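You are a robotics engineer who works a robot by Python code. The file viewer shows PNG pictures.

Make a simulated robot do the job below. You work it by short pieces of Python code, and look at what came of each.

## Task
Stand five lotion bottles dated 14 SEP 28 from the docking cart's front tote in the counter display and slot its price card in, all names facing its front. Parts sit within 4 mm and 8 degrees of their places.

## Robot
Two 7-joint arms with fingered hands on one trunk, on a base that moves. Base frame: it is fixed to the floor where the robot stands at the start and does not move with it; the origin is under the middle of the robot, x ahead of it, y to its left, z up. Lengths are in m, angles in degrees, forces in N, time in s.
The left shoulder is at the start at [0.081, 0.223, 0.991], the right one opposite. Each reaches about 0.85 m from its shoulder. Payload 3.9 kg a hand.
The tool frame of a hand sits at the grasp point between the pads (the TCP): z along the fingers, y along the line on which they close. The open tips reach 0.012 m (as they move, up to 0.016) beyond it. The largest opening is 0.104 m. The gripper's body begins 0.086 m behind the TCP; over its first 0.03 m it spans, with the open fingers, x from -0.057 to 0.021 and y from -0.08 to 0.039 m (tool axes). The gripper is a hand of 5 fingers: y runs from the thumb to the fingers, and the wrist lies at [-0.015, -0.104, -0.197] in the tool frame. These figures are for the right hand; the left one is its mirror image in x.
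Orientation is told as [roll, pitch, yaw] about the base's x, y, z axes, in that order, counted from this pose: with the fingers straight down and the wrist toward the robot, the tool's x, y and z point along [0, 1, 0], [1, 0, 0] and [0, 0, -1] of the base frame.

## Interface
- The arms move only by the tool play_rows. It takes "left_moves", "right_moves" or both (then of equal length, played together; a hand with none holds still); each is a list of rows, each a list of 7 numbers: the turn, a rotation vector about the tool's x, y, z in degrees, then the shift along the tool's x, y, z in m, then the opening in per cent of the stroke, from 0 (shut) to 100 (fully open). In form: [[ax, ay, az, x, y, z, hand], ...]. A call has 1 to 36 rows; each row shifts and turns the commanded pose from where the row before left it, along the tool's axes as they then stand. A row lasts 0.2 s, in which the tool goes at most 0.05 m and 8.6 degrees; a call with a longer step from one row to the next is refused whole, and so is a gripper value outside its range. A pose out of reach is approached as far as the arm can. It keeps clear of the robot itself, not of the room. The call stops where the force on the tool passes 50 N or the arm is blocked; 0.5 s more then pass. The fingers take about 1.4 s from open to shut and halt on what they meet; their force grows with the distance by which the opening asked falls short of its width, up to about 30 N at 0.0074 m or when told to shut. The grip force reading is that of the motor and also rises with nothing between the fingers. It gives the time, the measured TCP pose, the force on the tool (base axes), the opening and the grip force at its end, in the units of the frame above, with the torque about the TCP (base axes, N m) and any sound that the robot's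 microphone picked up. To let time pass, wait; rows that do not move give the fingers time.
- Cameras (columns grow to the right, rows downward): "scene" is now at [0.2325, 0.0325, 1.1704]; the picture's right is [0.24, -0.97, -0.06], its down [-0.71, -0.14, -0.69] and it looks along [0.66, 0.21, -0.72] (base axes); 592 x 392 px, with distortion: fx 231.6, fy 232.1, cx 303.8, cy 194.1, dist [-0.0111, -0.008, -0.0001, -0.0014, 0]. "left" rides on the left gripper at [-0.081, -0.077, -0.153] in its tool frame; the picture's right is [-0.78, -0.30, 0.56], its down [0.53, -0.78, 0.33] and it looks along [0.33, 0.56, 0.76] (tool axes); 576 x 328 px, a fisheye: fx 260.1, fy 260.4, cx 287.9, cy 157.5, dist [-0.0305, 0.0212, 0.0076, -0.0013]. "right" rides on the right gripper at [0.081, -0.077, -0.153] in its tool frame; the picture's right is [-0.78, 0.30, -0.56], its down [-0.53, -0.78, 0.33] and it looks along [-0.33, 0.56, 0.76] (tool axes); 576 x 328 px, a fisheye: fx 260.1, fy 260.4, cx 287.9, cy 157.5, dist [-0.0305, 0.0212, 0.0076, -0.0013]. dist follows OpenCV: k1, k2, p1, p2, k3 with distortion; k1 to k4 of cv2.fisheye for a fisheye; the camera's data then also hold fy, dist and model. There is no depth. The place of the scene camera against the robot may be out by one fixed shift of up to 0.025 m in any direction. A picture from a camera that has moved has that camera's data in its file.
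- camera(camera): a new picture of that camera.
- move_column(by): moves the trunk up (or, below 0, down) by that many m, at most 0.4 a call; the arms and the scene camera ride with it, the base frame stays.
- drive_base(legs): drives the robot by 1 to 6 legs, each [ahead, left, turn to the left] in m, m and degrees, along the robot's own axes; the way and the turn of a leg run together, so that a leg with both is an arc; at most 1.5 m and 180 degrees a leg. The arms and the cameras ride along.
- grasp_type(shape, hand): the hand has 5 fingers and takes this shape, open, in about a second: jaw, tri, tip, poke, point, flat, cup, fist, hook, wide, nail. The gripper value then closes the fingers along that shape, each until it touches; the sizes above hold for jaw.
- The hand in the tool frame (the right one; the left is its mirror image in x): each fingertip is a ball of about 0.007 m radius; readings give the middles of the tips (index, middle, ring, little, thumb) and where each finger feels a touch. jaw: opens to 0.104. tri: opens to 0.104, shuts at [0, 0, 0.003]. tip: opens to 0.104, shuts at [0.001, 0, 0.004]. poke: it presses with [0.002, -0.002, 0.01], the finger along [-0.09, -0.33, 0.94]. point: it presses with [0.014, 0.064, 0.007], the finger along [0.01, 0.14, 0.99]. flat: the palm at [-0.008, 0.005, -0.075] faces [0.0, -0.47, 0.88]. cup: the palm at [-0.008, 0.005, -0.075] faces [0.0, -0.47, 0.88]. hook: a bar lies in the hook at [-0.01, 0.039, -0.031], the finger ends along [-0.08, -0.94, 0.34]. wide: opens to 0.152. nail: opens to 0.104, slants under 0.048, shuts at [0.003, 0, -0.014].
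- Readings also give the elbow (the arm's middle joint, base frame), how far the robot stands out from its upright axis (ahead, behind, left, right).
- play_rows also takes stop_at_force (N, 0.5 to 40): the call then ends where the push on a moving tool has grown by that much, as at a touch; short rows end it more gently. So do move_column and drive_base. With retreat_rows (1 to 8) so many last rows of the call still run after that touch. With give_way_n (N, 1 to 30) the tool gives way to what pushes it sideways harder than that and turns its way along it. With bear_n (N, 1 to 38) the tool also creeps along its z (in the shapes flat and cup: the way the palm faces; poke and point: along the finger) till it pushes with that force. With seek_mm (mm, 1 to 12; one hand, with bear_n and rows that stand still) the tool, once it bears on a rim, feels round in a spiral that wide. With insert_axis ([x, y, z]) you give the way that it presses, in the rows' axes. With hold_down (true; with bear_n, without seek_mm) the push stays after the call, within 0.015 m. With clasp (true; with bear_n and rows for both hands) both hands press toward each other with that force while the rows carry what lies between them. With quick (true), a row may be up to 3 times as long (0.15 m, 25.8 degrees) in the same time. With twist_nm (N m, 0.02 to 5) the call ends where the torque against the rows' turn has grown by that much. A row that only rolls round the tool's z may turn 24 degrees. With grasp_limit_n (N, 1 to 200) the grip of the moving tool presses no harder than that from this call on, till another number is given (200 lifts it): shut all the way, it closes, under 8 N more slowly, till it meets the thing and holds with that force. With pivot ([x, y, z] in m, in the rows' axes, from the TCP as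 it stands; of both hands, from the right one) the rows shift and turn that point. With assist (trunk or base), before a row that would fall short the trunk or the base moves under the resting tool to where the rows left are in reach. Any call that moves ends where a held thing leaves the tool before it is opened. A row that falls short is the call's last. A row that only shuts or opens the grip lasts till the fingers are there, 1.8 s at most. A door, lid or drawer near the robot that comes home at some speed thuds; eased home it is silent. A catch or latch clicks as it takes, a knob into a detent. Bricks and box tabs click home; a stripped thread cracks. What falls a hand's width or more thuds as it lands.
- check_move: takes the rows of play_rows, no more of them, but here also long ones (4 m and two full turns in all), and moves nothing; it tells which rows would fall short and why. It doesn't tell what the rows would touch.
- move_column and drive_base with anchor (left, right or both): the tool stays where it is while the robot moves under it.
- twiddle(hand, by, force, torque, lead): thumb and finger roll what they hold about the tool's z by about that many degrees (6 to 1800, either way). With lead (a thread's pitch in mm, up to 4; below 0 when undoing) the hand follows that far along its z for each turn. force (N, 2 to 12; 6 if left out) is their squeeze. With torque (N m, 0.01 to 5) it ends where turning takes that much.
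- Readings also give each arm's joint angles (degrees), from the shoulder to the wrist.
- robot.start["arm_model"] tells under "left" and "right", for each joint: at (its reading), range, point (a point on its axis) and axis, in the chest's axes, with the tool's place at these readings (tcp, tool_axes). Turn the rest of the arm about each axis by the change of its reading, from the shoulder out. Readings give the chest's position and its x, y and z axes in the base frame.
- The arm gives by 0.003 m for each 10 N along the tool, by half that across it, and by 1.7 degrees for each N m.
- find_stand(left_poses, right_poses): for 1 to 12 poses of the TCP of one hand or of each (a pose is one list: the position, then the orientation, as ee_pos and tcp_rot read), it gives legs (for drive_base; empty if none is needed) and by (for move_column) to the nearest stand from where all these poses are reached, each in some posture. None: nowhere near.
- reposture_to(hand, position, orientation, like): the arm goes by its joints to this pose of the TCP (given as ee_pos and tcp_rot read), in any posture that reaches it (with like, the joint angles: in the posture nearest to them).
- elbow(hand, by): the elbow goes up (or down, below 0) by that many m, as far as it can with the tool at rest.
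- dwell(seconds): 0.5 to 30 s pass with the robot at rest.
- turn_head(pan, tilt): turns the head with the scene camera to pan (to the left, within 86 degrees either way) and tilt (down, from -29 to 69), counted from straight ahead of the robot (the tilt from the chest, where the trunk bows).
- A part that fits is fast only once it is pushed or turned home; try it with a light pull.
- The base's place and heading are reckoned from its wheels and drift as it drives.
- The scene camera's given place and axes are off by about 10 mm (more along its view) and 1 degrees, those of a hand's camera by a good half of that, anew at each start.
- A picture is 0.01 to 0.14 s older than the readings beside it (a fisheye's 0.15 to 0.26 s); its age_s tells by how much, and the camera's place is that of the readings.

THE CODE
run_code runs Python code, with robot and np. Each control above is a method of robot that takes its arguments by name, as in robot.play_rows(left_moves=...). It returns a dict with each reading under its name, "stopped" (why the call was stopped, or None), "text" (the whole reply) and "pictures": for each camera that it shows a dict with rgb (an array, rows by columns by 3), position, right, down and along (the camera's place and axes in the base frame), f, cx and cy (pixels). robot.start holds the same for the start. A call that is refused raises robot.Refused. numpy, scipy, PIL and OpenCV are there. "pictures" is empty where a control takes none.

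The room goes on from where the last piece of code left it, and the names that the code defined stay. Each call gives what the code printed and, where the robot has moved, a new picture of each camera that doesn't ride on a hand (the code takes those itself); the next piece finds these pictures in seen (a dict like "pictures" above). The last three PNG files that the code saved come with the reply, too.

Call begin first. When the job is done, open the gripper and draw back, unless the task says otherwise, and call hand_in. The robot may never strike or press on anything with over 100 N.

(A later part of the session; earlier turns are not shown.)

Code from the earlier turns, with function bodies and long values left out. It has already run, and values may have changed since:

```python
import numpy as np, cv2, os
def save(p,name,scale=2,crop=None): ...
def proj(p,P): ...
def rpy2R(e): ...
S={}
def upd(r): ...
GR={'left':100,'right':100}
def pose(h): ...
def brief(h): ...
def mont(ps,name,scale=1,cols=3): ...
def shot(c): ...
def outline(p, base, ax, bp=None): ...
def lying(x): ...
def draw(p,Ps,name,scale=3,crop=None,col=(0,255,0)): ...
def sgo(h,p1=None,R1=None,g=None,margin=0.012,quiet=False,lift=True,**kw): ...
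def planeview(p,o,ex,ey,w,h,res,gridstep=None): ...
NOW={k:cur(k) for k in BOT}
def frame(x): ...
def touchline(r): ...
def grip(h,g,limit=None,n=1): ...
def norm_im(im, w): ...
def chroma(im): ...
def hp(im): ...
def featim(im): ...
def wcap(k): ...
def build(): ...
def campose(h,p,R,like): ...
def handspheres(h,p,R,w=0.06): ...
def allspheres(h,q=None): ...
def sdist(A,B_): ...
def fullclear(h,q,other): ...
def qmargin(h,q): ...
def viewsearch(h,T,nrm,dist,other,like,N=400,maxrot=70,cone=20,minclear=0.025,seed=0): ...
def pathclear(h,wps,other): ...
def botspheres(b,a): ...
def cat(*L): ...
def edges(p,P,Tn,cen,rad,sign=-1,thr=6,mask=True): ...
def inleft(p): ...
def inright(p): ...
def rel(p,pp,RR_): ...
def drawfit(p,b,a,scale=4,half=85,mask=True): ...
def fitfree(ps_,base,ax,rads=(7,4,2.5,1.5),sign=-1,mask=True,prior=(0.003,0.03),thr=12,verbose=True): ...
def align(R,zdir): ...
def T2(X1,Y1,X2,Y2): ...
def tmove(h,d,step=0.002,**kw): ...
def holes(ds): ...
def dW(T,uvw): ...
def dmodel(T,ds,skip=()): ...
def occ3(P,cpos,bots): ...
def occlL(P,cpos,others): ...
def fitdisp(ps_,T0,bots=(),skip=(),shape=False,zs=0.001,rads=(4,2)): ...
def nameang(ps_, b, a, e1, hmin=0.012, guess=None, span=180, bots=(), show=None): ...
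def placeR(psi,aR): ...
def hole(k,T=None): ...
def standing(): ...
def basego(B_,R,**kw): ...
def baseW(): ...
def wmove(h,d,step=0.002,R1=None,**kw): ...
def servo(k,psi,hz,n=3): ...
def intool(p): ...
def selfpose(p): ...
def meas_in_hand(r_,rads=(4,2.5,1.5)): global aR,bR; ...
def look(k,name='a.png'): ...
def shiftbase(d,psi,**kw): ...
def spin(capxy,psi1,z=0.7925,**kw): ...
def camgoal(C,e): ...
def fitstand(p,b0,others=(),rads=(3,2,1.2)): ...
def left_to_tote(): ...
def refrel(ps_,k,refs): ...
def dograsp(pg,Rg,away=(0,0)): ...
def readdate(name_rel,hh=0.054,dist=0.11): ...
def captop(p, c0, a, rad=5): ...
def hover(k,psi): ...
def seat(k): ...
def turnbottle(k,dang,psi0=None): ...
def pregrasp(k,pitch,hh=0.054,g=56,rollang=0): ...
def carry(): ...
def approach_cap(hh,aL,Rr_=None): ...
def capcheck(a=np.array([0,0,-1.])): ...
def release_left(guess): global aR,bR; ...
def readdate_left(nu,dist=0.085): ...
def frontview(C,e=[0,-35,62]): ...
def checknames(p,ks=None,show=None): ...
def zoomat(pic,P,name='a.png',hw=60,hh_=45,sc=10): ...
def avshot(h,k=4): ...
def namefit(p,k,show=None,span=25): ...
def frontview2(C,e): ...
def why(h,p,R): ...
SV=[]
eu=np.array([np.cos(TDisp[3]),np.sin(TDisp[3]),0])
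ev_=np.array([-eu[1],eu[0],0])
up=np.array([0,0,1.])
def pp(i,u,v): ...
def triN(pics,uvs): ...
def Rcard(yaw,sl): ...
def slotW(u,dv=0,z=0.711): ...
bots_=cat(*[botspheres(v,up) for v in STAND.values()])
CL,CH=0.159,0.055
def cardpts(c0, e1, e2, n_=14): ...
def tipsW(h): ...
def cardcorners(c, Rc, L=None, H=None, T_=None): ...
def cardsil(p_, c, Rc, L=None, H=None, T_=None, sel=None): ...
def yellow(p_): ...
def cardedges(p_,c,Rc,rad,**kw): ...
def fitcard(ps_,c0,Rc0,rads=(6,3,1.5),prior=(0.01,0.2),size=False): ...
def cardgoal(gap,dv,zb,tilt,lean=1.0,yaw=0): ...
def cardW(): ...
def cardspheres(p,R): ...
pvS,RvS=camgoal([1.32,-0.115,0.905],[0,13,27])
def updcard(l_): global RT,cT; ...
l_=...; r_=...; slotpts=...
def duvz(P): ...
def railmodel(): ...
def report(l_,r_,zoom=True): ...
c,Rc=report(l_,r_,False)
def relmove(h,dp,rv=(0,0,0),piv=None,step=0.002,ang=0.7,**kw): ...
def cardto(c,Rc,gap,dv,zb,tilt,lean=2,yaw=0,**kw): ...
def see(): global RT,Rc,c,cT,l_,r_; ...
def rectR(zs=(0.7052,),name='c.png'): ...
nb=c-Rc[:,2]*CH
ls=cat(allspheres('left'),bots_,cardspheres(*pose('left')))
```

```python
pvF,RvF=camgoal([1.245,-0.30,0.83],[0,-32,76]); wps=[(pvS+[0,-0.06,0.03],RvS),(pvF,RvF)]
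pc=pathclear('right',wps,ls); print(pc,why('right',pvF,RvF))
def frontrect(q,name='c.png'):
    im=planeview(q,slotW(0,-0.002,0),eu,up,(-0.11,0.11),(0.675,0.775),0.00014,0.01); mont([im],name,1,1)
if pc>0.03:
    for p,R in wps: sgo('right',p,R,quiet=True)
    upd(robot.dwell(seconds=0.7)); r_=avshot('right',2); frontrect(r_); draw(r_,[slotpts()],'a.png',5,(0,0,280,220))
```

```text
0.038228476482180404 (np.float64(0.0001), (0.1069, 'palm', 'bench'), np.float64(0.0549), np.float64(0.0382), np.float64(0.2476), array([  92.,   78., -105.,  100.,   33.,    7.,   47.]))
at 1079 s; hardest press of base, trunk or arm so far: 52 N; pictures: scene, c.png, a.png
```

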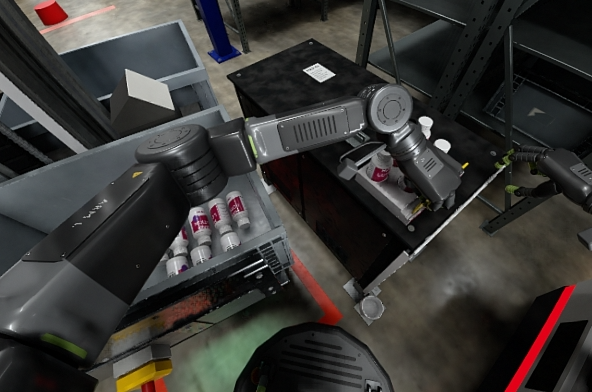

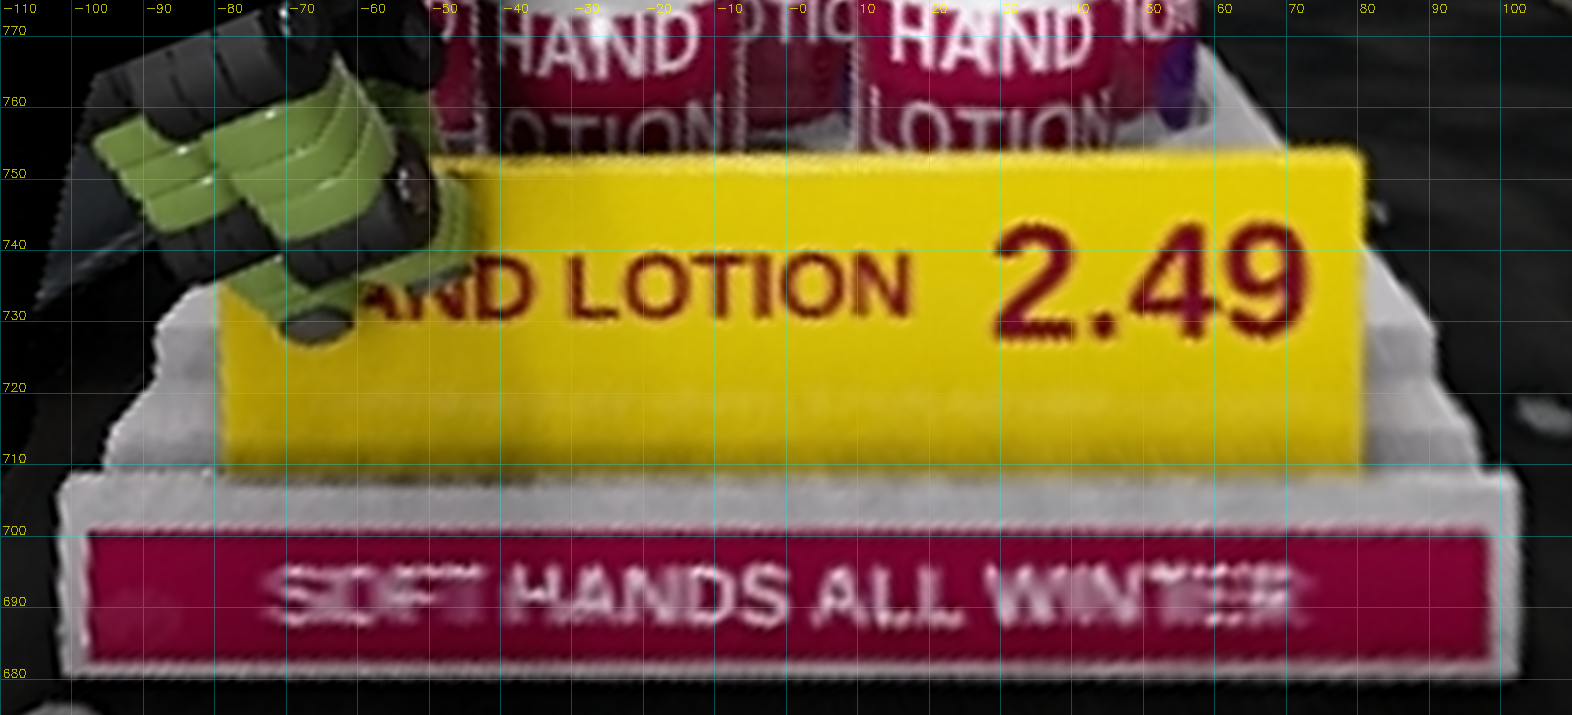

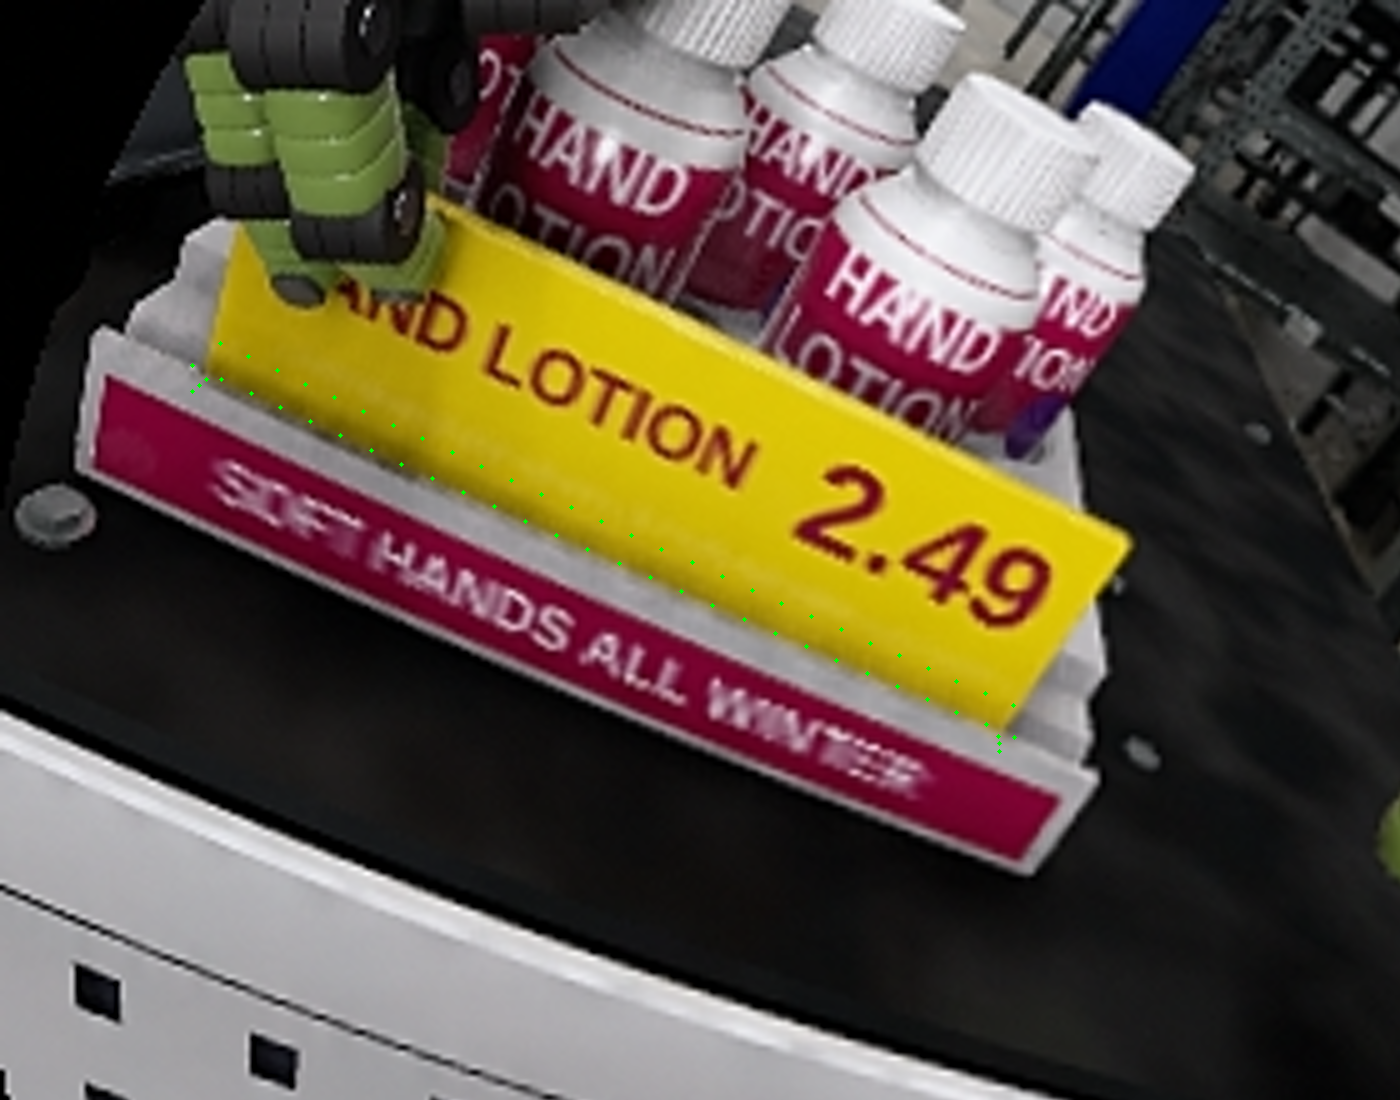

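```python
z0=pose('left')[0][2]
r=relmove('left',-up*0.012,(0,0,0),None,step=0.0007,stop_at_force=2.5)
upd(robot.dwell(seconds=0.8)); print('sank',z0-pose('left')[0][2],S['left_mean force'],touchline(S))
r_=avshot('right',2); frontrect(r_)
```

```text
left t 1082.8 pos [1.168, -0.1126, 0.7347] rpy [22.9, -5.0, -87.0] F [0.8, -0.2, 1.9] w 0.0053 gf 20.1 J [84.0, 7.5, -78.2, 76.6, 103.5, -60.2, -82.2] elb [0.8045, 0.0912, 0.9025] STOP: stopped in row 15 (left hand): the force on the tool changed by as much as was asked; the commanded pose now lies on the row's line, as far along as the tool got
sank 0.006000000000000005 [0.32, -0.25, 1.36] ['left_touch: [[-0.0069, 0.0034, 0.0025], [0.0094, 0.0037, 0.0033], -, -, [0.0009, -0.0007, 0.0016]]']
at 1084 s; hardest press of base, trunk or arm so far: 52 N; pictures: scene, c.png
```

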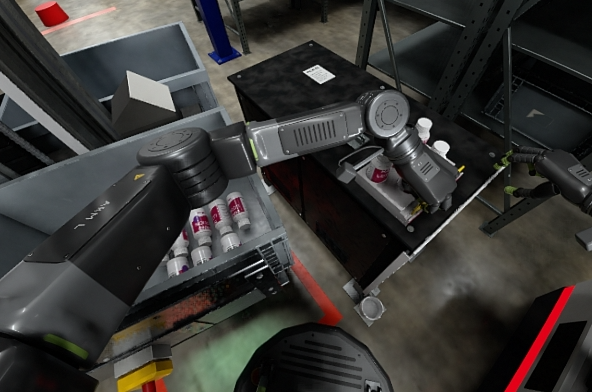

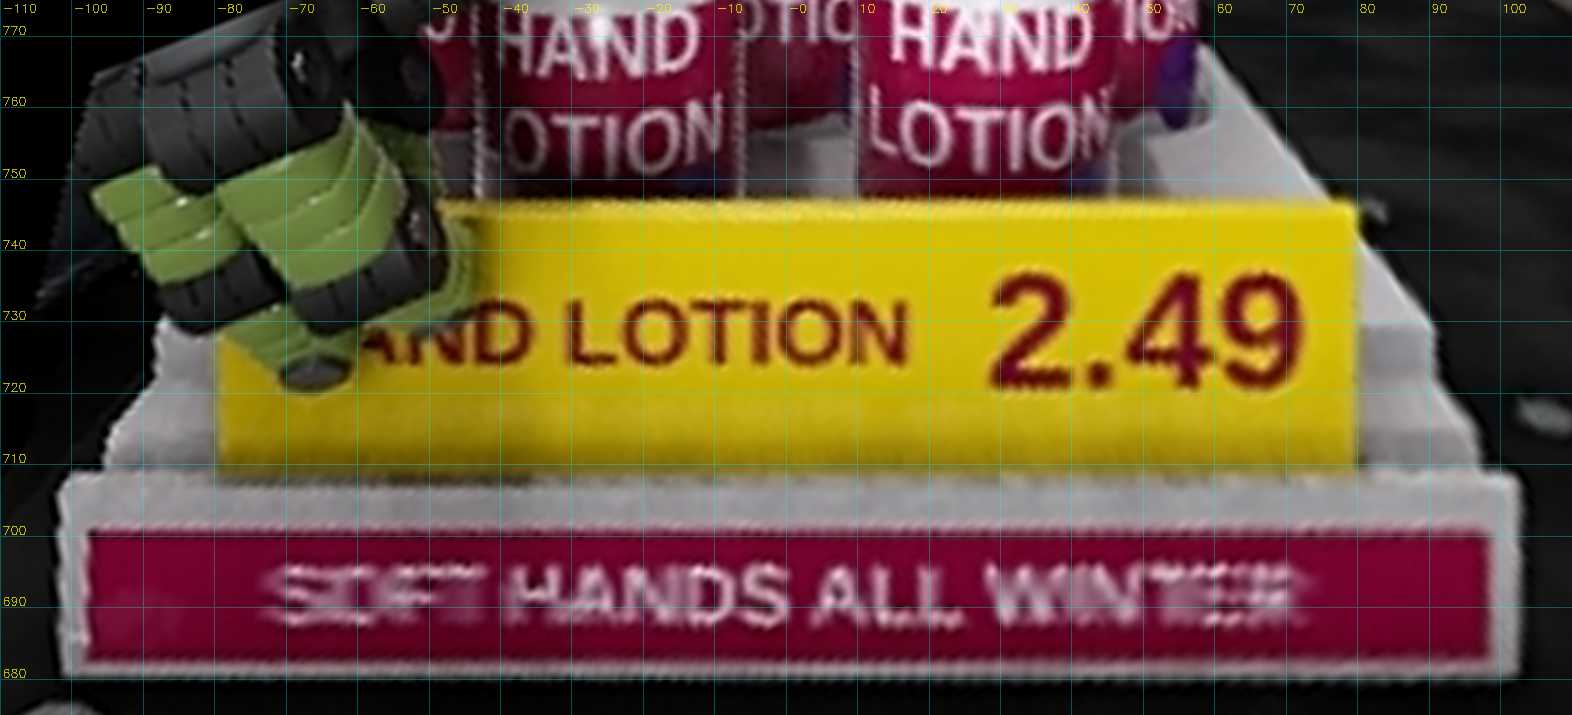

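```python
rA=r_; z0=pose('left')[0][2]
r=relmove('left',-up*0.003,(0,0,0),None,step=0.0005,stop_at_force=5)
upd(robot.dwell(seconds=0.8)); print('sank',z0-pose('left')[0][2],S['left_mean force'],touchline(S))
r_=avshot('right',2)
def topz(q):
    im=planeview(q,slotW(0,-0.002,0),eu,up,(-0.04,0.075),(0.74,0.76),0.0001); Y=yellow({'rgb':im}); o=[]
    for j in (50,400,750,1100):
        y=Y[:,j-40:j+40].mean(1); o.append(0.76-0.0001*np.argmax(y>y.max()/2))
    return np.round(o,4)
print(topz(rA),topz(r_)); frontrect(r_)
```

```text
left t 1085.1 pos [1.1694, -0.1124, 0.7343] rpy [22.9, -5.1, -87.0] F [-1.5, -0.6, 5.0] w 0.0053 gf 19.9 J [83.9, 7.2, -78.0, 76.0, 103.6, -60.3, -82.6] elb [0.8076, 0.0865, 0.9025] STOP: None
sank 0.00029999999999996696 [-1.0, -0.08, 4.89] ['left_touch: [[-0.007, 0.0036, 0.0031], [0.01, 0.0037, 0.0023], -, -, [0.0011, -0.0011, 0.0019]]']
[0.7465 0.7465 0.7469 0.7465] [0.7463 0.7464 0.7469 0.7464]
at 1086 s; hardest press of base, trunk or arm so far: 52 N; pictures: scene, c.png
```

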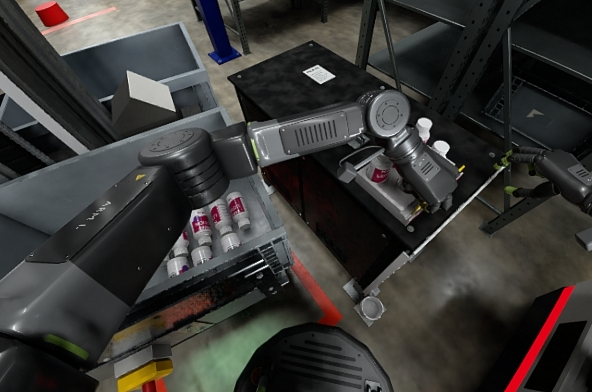

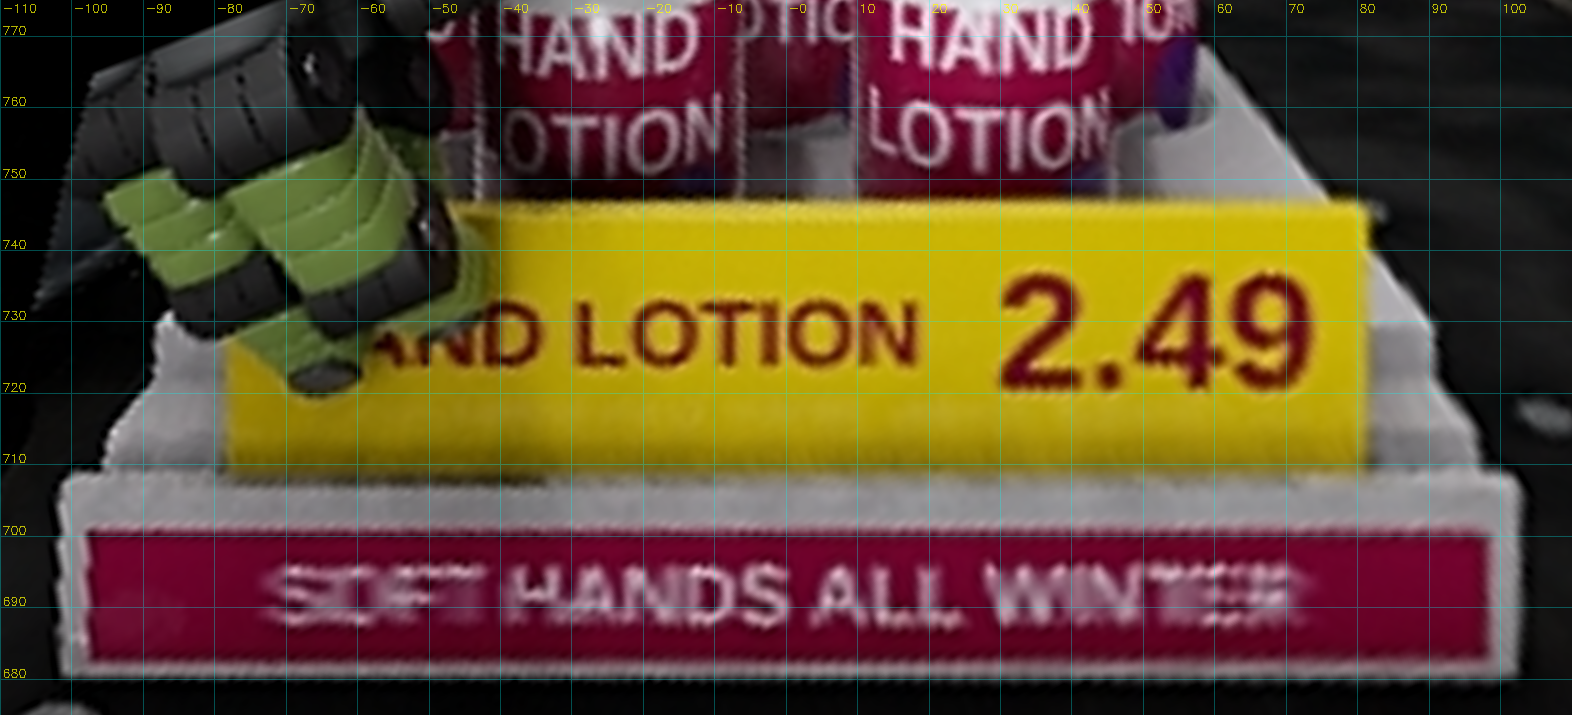

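```python
r=relmove('left',up*0.0022,(0,0,0),None,step=0.0008)
r=upd(robot.play_rows(left_moves=[[0,0,0,0,0,0,g] for g in (4,7,10,13,13,13)])); GR['left']=13; brief('left'); print(touchline(r),S['left_fingertips'])
assert 'left_touch' not in S['text']
r=relmove('left',up*0.026-eu*0.014,(0,0,0),None,step=0.002,stop_at_force=2.5); print(touchline(r))
assert not r['stopped']
r=relmove('left',up*0.07-eu*0.04-ev_*0.015,(0,0,0),None,step=0.006,stop_at_force=3); print(touchline(r))
upd(robot.dwell(seconds=0.8)); r_=avshot('right',2); print(topz(r_)); frontrect(r_); save(r_,'a.png',2.5)
```

```text
left t 1086.7 pos [1.1689, -0.1122, 0.7342] rpy [22.9, -5.0, -87.0] F [0.2, -0.5, 2.0] w 0.0053 gf 20.3 J [83.9, 7.4, -78.1, 76.5, 103.4, -60.2, -82.2] elb [0.8054, 0.0894, 0.9] STOP: None
left t 1088.6 pos [1.1689, -0.1125, 0.7338] rpy [22.9, -5.0, -87.0] F [-0.4, 0.0, -0.4] w 0.0125 gf 0.0 J [83.9, 7.4, -78.1, 76.5, 103.3, -60.2, -82.2] elb [0.8054, 0.0894, 0.9] STOP: None
[] [[-0.0074, 0.0142, 0.0042], [0.0086, 0.0136, 0.0042], [0.0241, -0.008, -0.0574], [0.0354, -0.0087, -0.0638], [0.0003, -0.0131, 0.0038]]
left t 1092.0 pos [1.1546, -0.1151, 0.761] rpy [22.9, -5.0, -87.0] F [-0.4, -0.4, -0.1] w 0.0133 gf 0.1 J [85.6, 9.9, -77.0, 81.9, 103.2, -61.2, -78.0] elb [0.7981, 0.0967, 0.9078] STOP: None
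[]
left t 1095.7 pos [1.1168, -0.1332, 0.8303] rpy [22.9, -5.0, -87.0] F [-0.6, -0.6, 0.2] w 0.0133 gf 0.1 J [91.4, 14.3, -74.4, 94.9, 103.9, -62.7, -65.7] elb [0.7793, 0.1205, 0.9458] STOP: None
[]
[0.7472 0.7468 0.7472 0.7467]
at 1096 s; hardest press of base, trunk or arm so far: 52 N; pictures: scene, c.png, a.png
```

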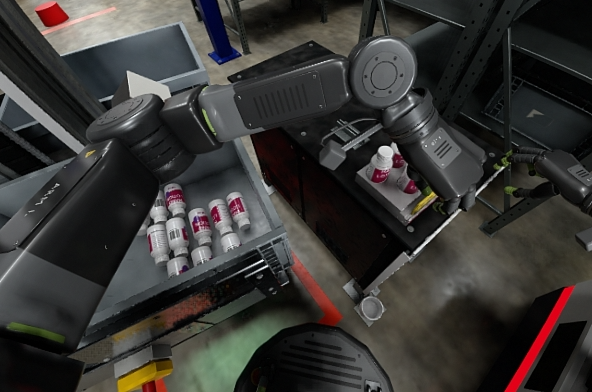

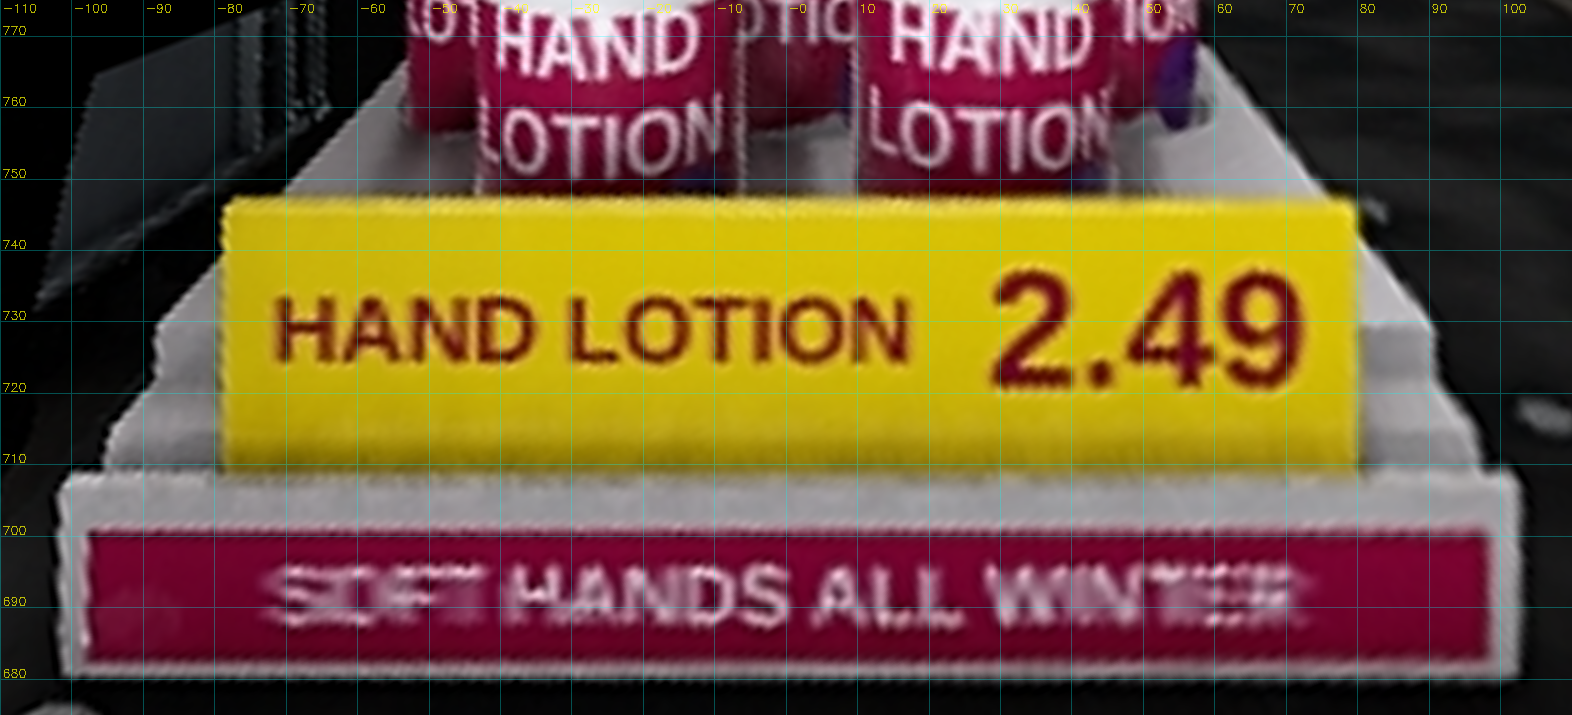

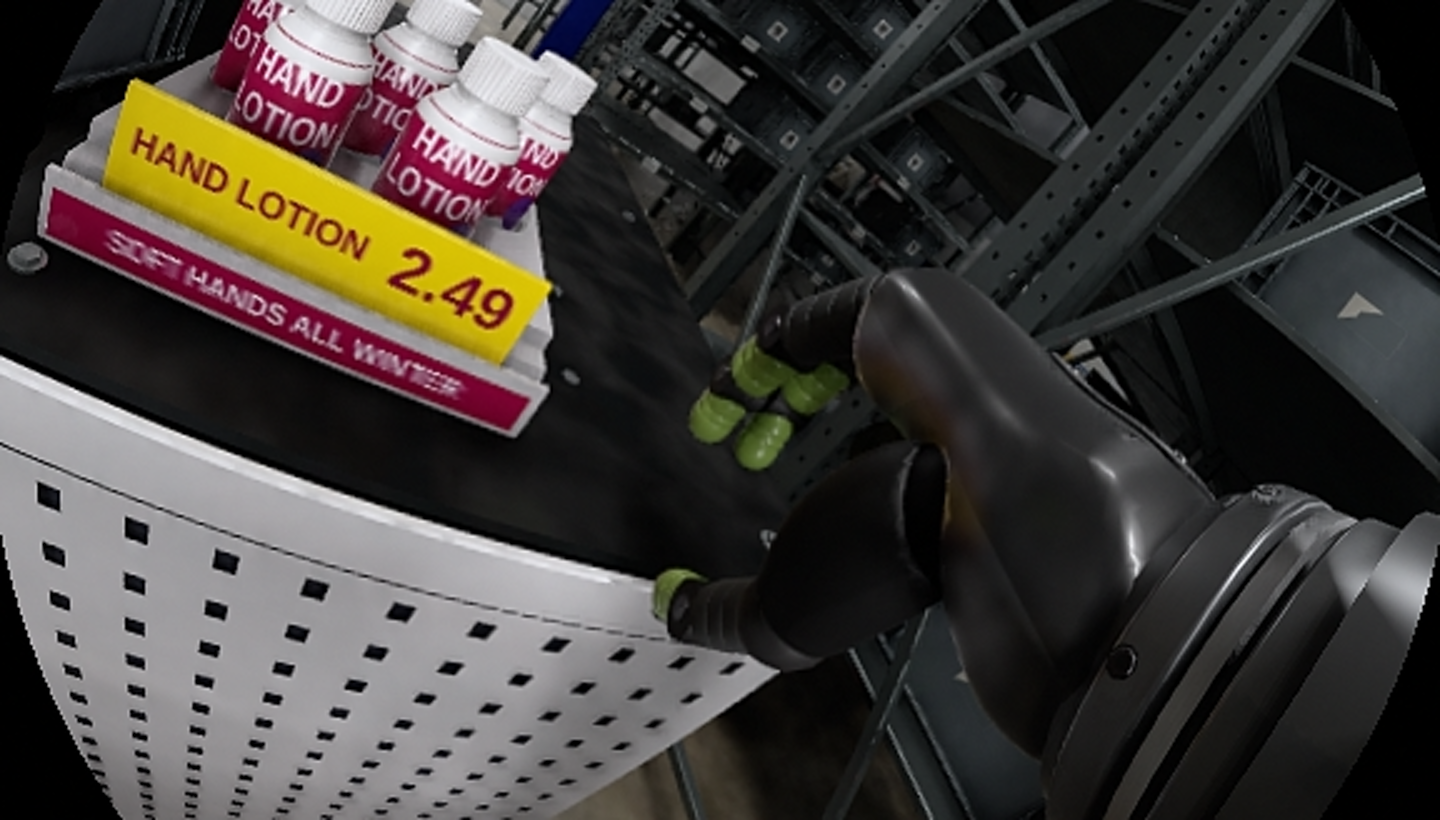

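```python
p,R=pose('left'); rs=allspheres('right'); oth=cat(rs,bots_)
wL=[(p+[-0.03,0.02,0.10],R),(np.array([1.0,0.06,0.98]),Rcard(-30,15)),(np.array([0.90,0.12,1.0]),rpy2R([0,-10,0]))]
print([round(pathclear('left',wL[:i+1],oth),3) for i in range(3)])
for p,R in wL: sgo('left',p,R,quiet=True)
grip('left',100,n=6)
oth=cat(allspheres('left'),bots_); FV=[]
p,R=pose('right'); sgo('right',p+[0.0,-0.01,0.06],R,quiet=True)
for C,e in (([1.295,-0.22,0.90],[0,-40,78]),([1.225,-0.23,0.92],[0,-38,72]),([1.15,-0.23,0.93],[0,-35,58])):
    pv,Rv=camgoal(C,e); pc=pathclear('right',[(pv,Rv)],oth); print(pv,pc)
    if pc>0.015:
        sgo('right',pv,Rv,quiet=True); upd(robot.dwell(seconds=0.6)); FV.append(avshot('right',2))
        for k in ('h1','h2','h3','h4','h5'): namefit(FV[-1],k)
mont([cv2.resize(q['rgb'][40:328,0:260],None,fx=2.5,fy=2.5,interpolation=cv2.INTER_CUBIC) for q in FV],'a.png',1,3)
```

```text
[np.float64(0.031), np.float64(0.031), np.float64(0.031)]
left t 1108.2 pos [0.8997, 0.1209, 0.9998] rpy [0.2, -10.6, -0.3] F [-0.1, 0.4, -0.5] w 0.0971 gf 0.0 J [113.5, 67.3, -67.1, 116.5, 102.8, -69.3, 7.5] elb [0.49, 0.1521, 1.0357] STOP: None
[]
[ 1.4117 -0.0802  0.8273] 0.04147959321581015
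code119:7: RuntimeWarning: invalid value encountered in scalar divide
  cc=np.array([(w*np.minimum(((f-np.roll(FT,s_,1))**2).sum(2),1.5)).sum()/w.sum() for s_ in range(-span,span+1)])
h1 shift mm [-0.5  0.3  0.4] ANGLE 1.4 cost 0.0 | unshifted -1.8 0.003 w 0
h2 shift mm [ 5.7  0.6 -4.1] ANGLE -20.3 cost 0.321 | unshifted -4.7 0.778 w 282
h3 shift mm [-0.8 -0.3 -1.2] ANGLE 1.3 cost 0.223 | unshifted -1.1 0.376 w 3536
h4 shift mm [3.8 3.2 1.3] ANGLE -22.1 cost 0.288 | unshifted -4.6 0.466 w 1229
h5 shift mm [ 0.5 -0.1 -0.3] ANGLE -0.9 cost 0.452 | unshifted 0.3 0.489 w 3407
[ 1.3549 -0.1057  0.8418] 0.02301254816568124
h1 shift mm [-0.5 -2.1 -1.8] ANGLE -1.0 cost 0.344 | unshifted -19.5 0.746 w 1325
h2 shift mm [-1.3 -2.  -1.4] ANGLE -0.9 cost 0.136 | unshifted -5.4 0.525 w 2548
h3 shift mm [-0.7  0.2 -2.1] ANGLE 0.9 cost 0.261 | unshifted -3.0 0.443 w 475
h4 shift mm [-0.5 -2.7 -1.6] ANGLE 0.9 cost 0.487 | unshifted -16.4 0.759 w 3085
h5 shift mm [-0.5 -1.  -0.6] ANGLE -1.0 cost 0.492 | unshifted -2.1 0.68 w 3233
[ 1.3038 -0.1444  0.8436] 0.020580617753055468
h1 shift mm [-0.5 -1.4 -1.1] ANGLE -1.0 cost 0.23 | unshifted -2.6 0.524 w 3996
h2 shift mm [-2.8 -0.6 -2.2] ANGLE 6.1 cost 0.069 | unshifted -2.7 0.25 w 154
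h3 shift mm [-4.9  2.8  1.4] ANGLE 15.4 cost 0.161 | unshifted -5.7 0.427 w 715
h4 shift mm [-0.4 -1.7 -1.3] ANGLE 0.1 cost 0.557 | unshifted -14.7 0.816 w 2933
h5 shift mm [-0.8  0.1 -0.3] ANGLE -1.0 cost 0.495 | unshifted -3.0 0.524 w 3654
at 1125 s; hardest press of base, trunk or arm so far: 52 N; pictures: scene, a.png
```

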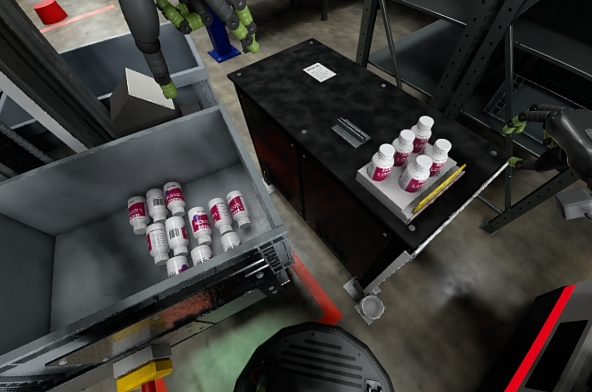

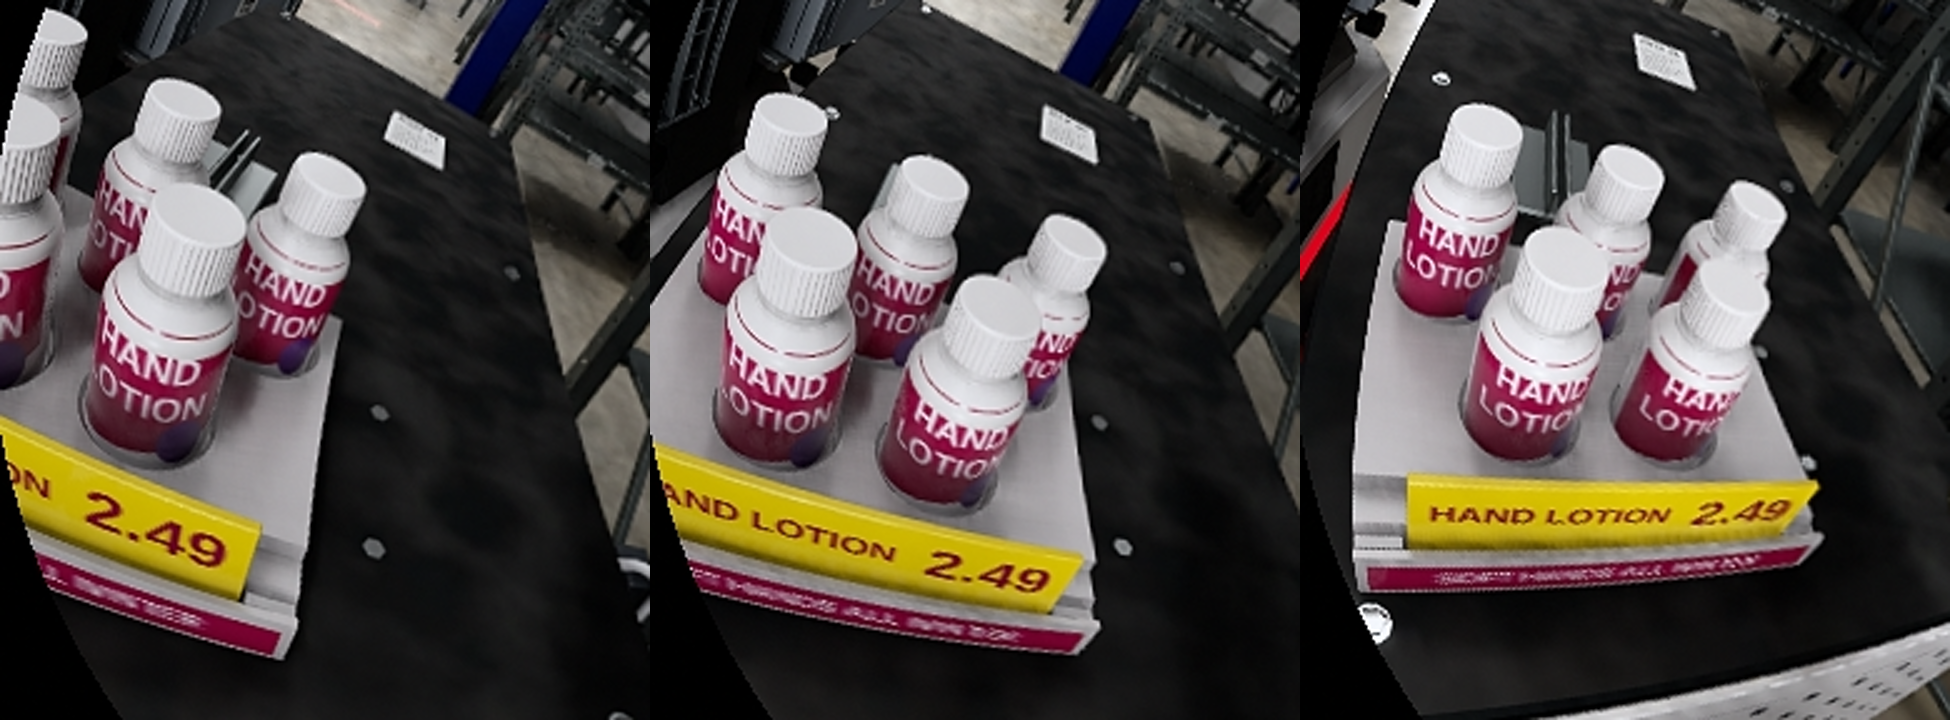

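```python
p,R=pose('right'); sgo('right',p+[0.01,-0.05,0.06],R,quiet=True)
pv,Rv=camgoal([1.215,-0.118,0.93],[0,5,15]); wps=[(pv+[0,-0.02,0.08],Rv),(pv,Rv)]
pc=pathclear('right',wps,oth); print(pc)
if pc>0.025:
    for p,R in wps: sgo('right',p,R,quiet=True)
    upd(robot.dwell(seconds=0.6)); rt=avshot('right',2)
    mont([planeview(rt,slotW(0,0,0.7445),eu,ev_,(-0.11,0.11),(-0.025,0.025),0.00014,0.01),planeview(rt,slotW(0,0,0.711),eu,ev_,(-0.11,0.11),(-0.025,0.025),0.00014,0.01)],'a.png',1,1)
    print(duvz(rt['position']))
p,R=pose('right'); sgo('right',p+[0,-0.06,0.10],R,quiet=True); sgo('right',[1.24,-0.32,0.98],[0,-10,30])
grip('right',100,n=6); upd(robot.dwell(seconds=2))
sc=shot('scene'); draw(sc,[outline(sc,*lying(v))[0] for v in NOW.values()],'b.png',2.5)
```

```text
0.04154787801000445
[[-0.0127 -0.0111  0.9293]]
right t 1143.0 pos [1.2397, -0.3205, 0.9795] rpy [0.0, -9.6, 29.8] F [0.4, 1.0, 0.2] w 0.0404 gf 0.2 J [112.0, 88.0, -57.3, 139.5, 78.6, -97.6, 62.3] elb [1.1846, -0.67, 1.0187] STOP: None
   clear (0.0735, 'upper', 'cart2top')
right t 1145.8 pos [1.24, -0.32, 0.9791] rpy [0.0, -9.5, 29.8] F [-1.0, 0.8, -0.3] w 0.1025 gf 0.1 J [112.0, 88.0, -57.3, 139.4, 78.6, -97.6, 62.3] elb [1.1853, -0.6673, 1.0181] STOP: None
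[]
at 1149 s; hardest press of base, trunk or arm so far: 52 N; pictures: scene, a.png, b.png
```

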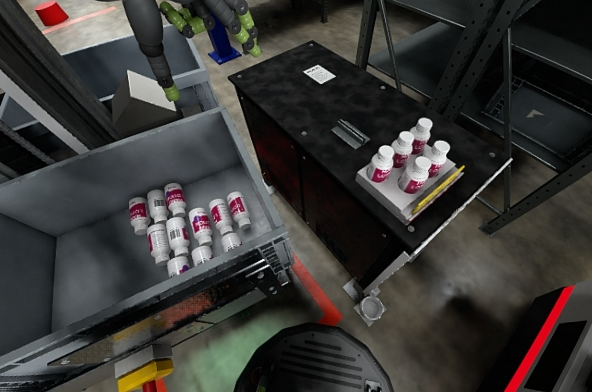

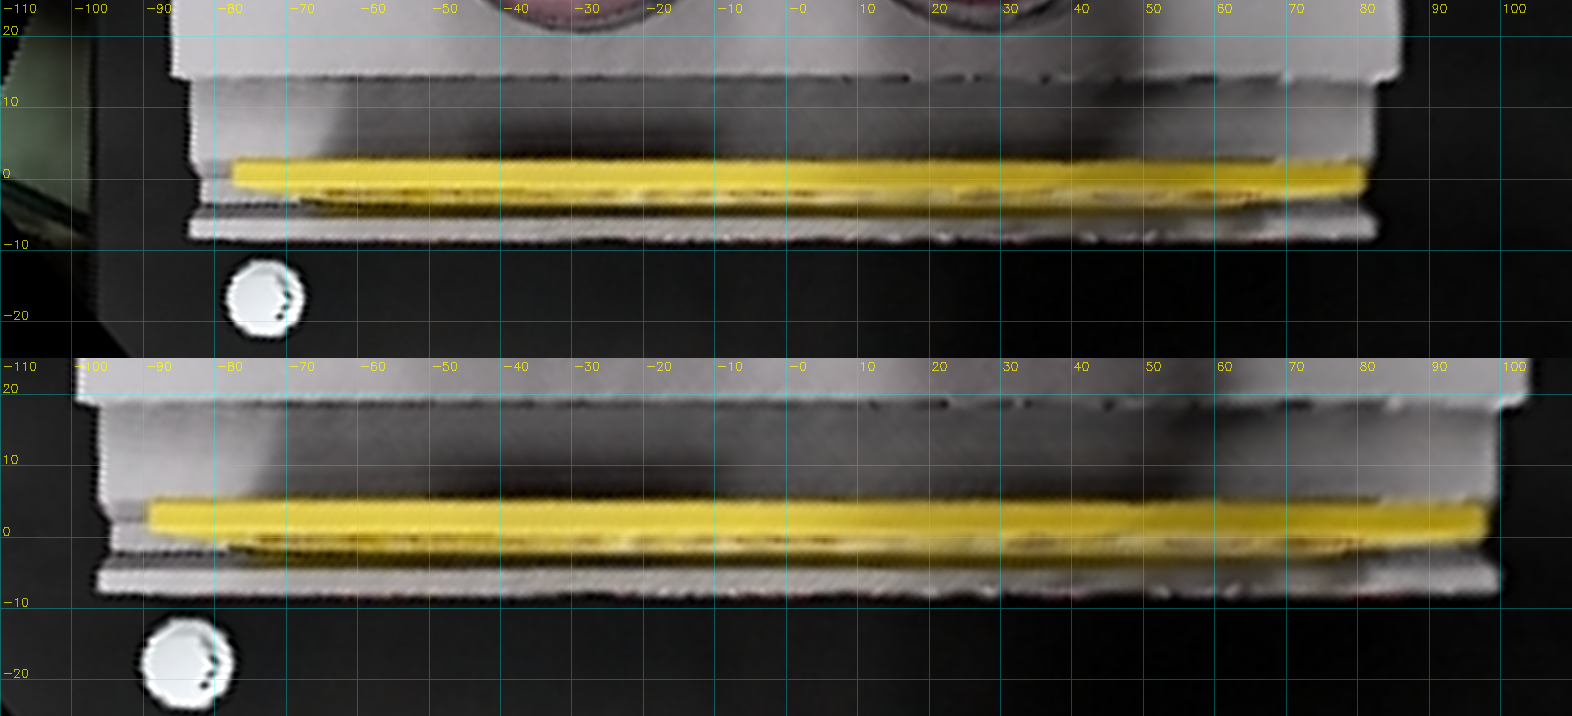

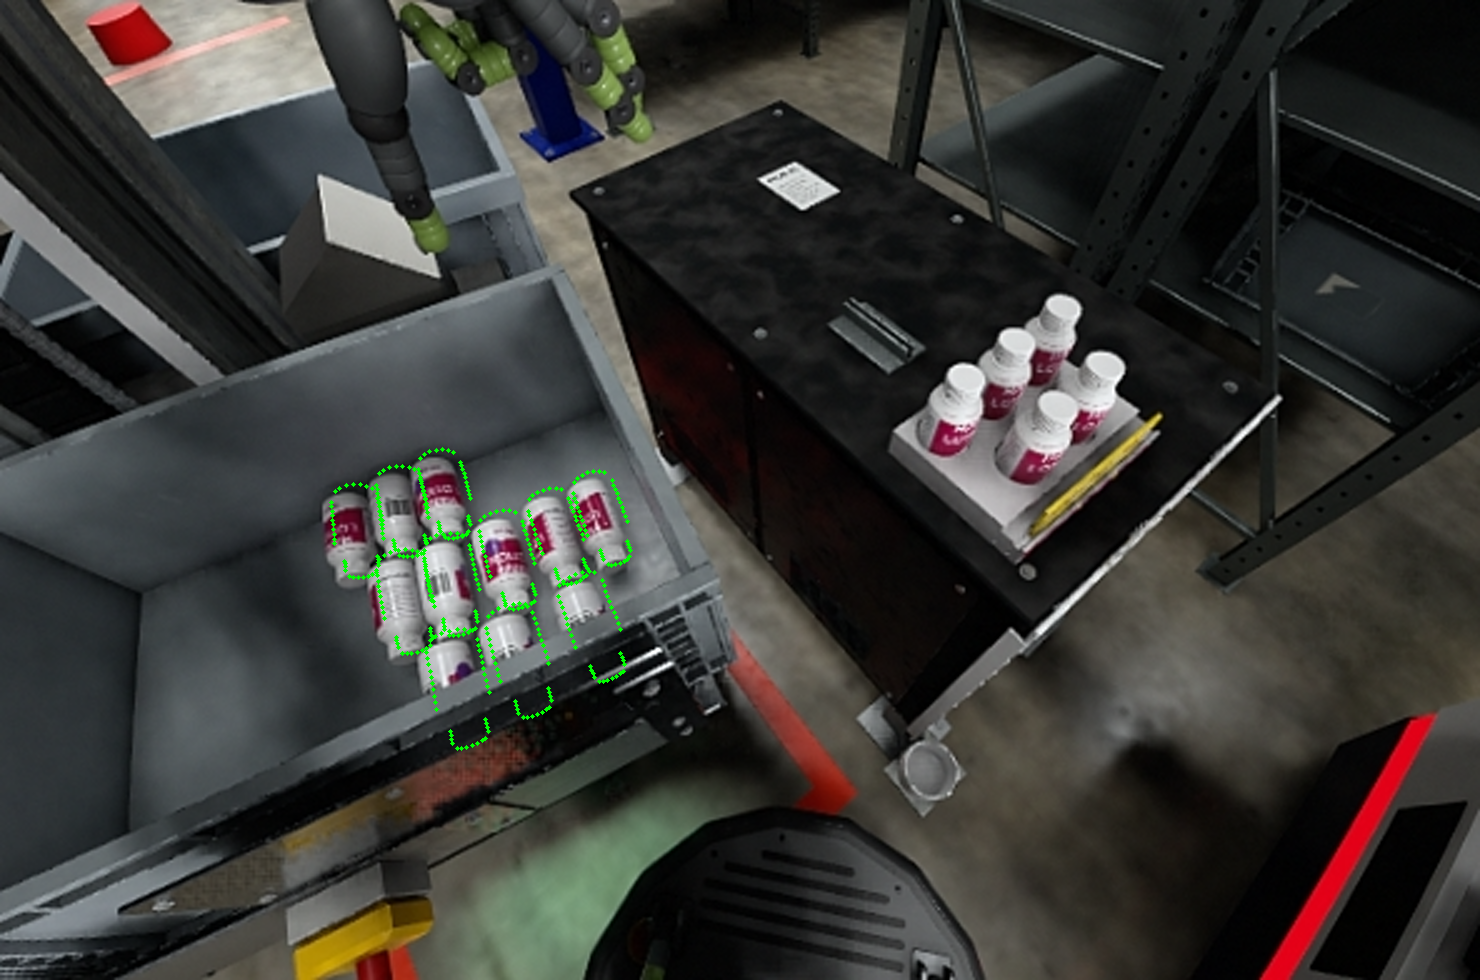

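Request:
hand_in()

```text
Handed in.
```

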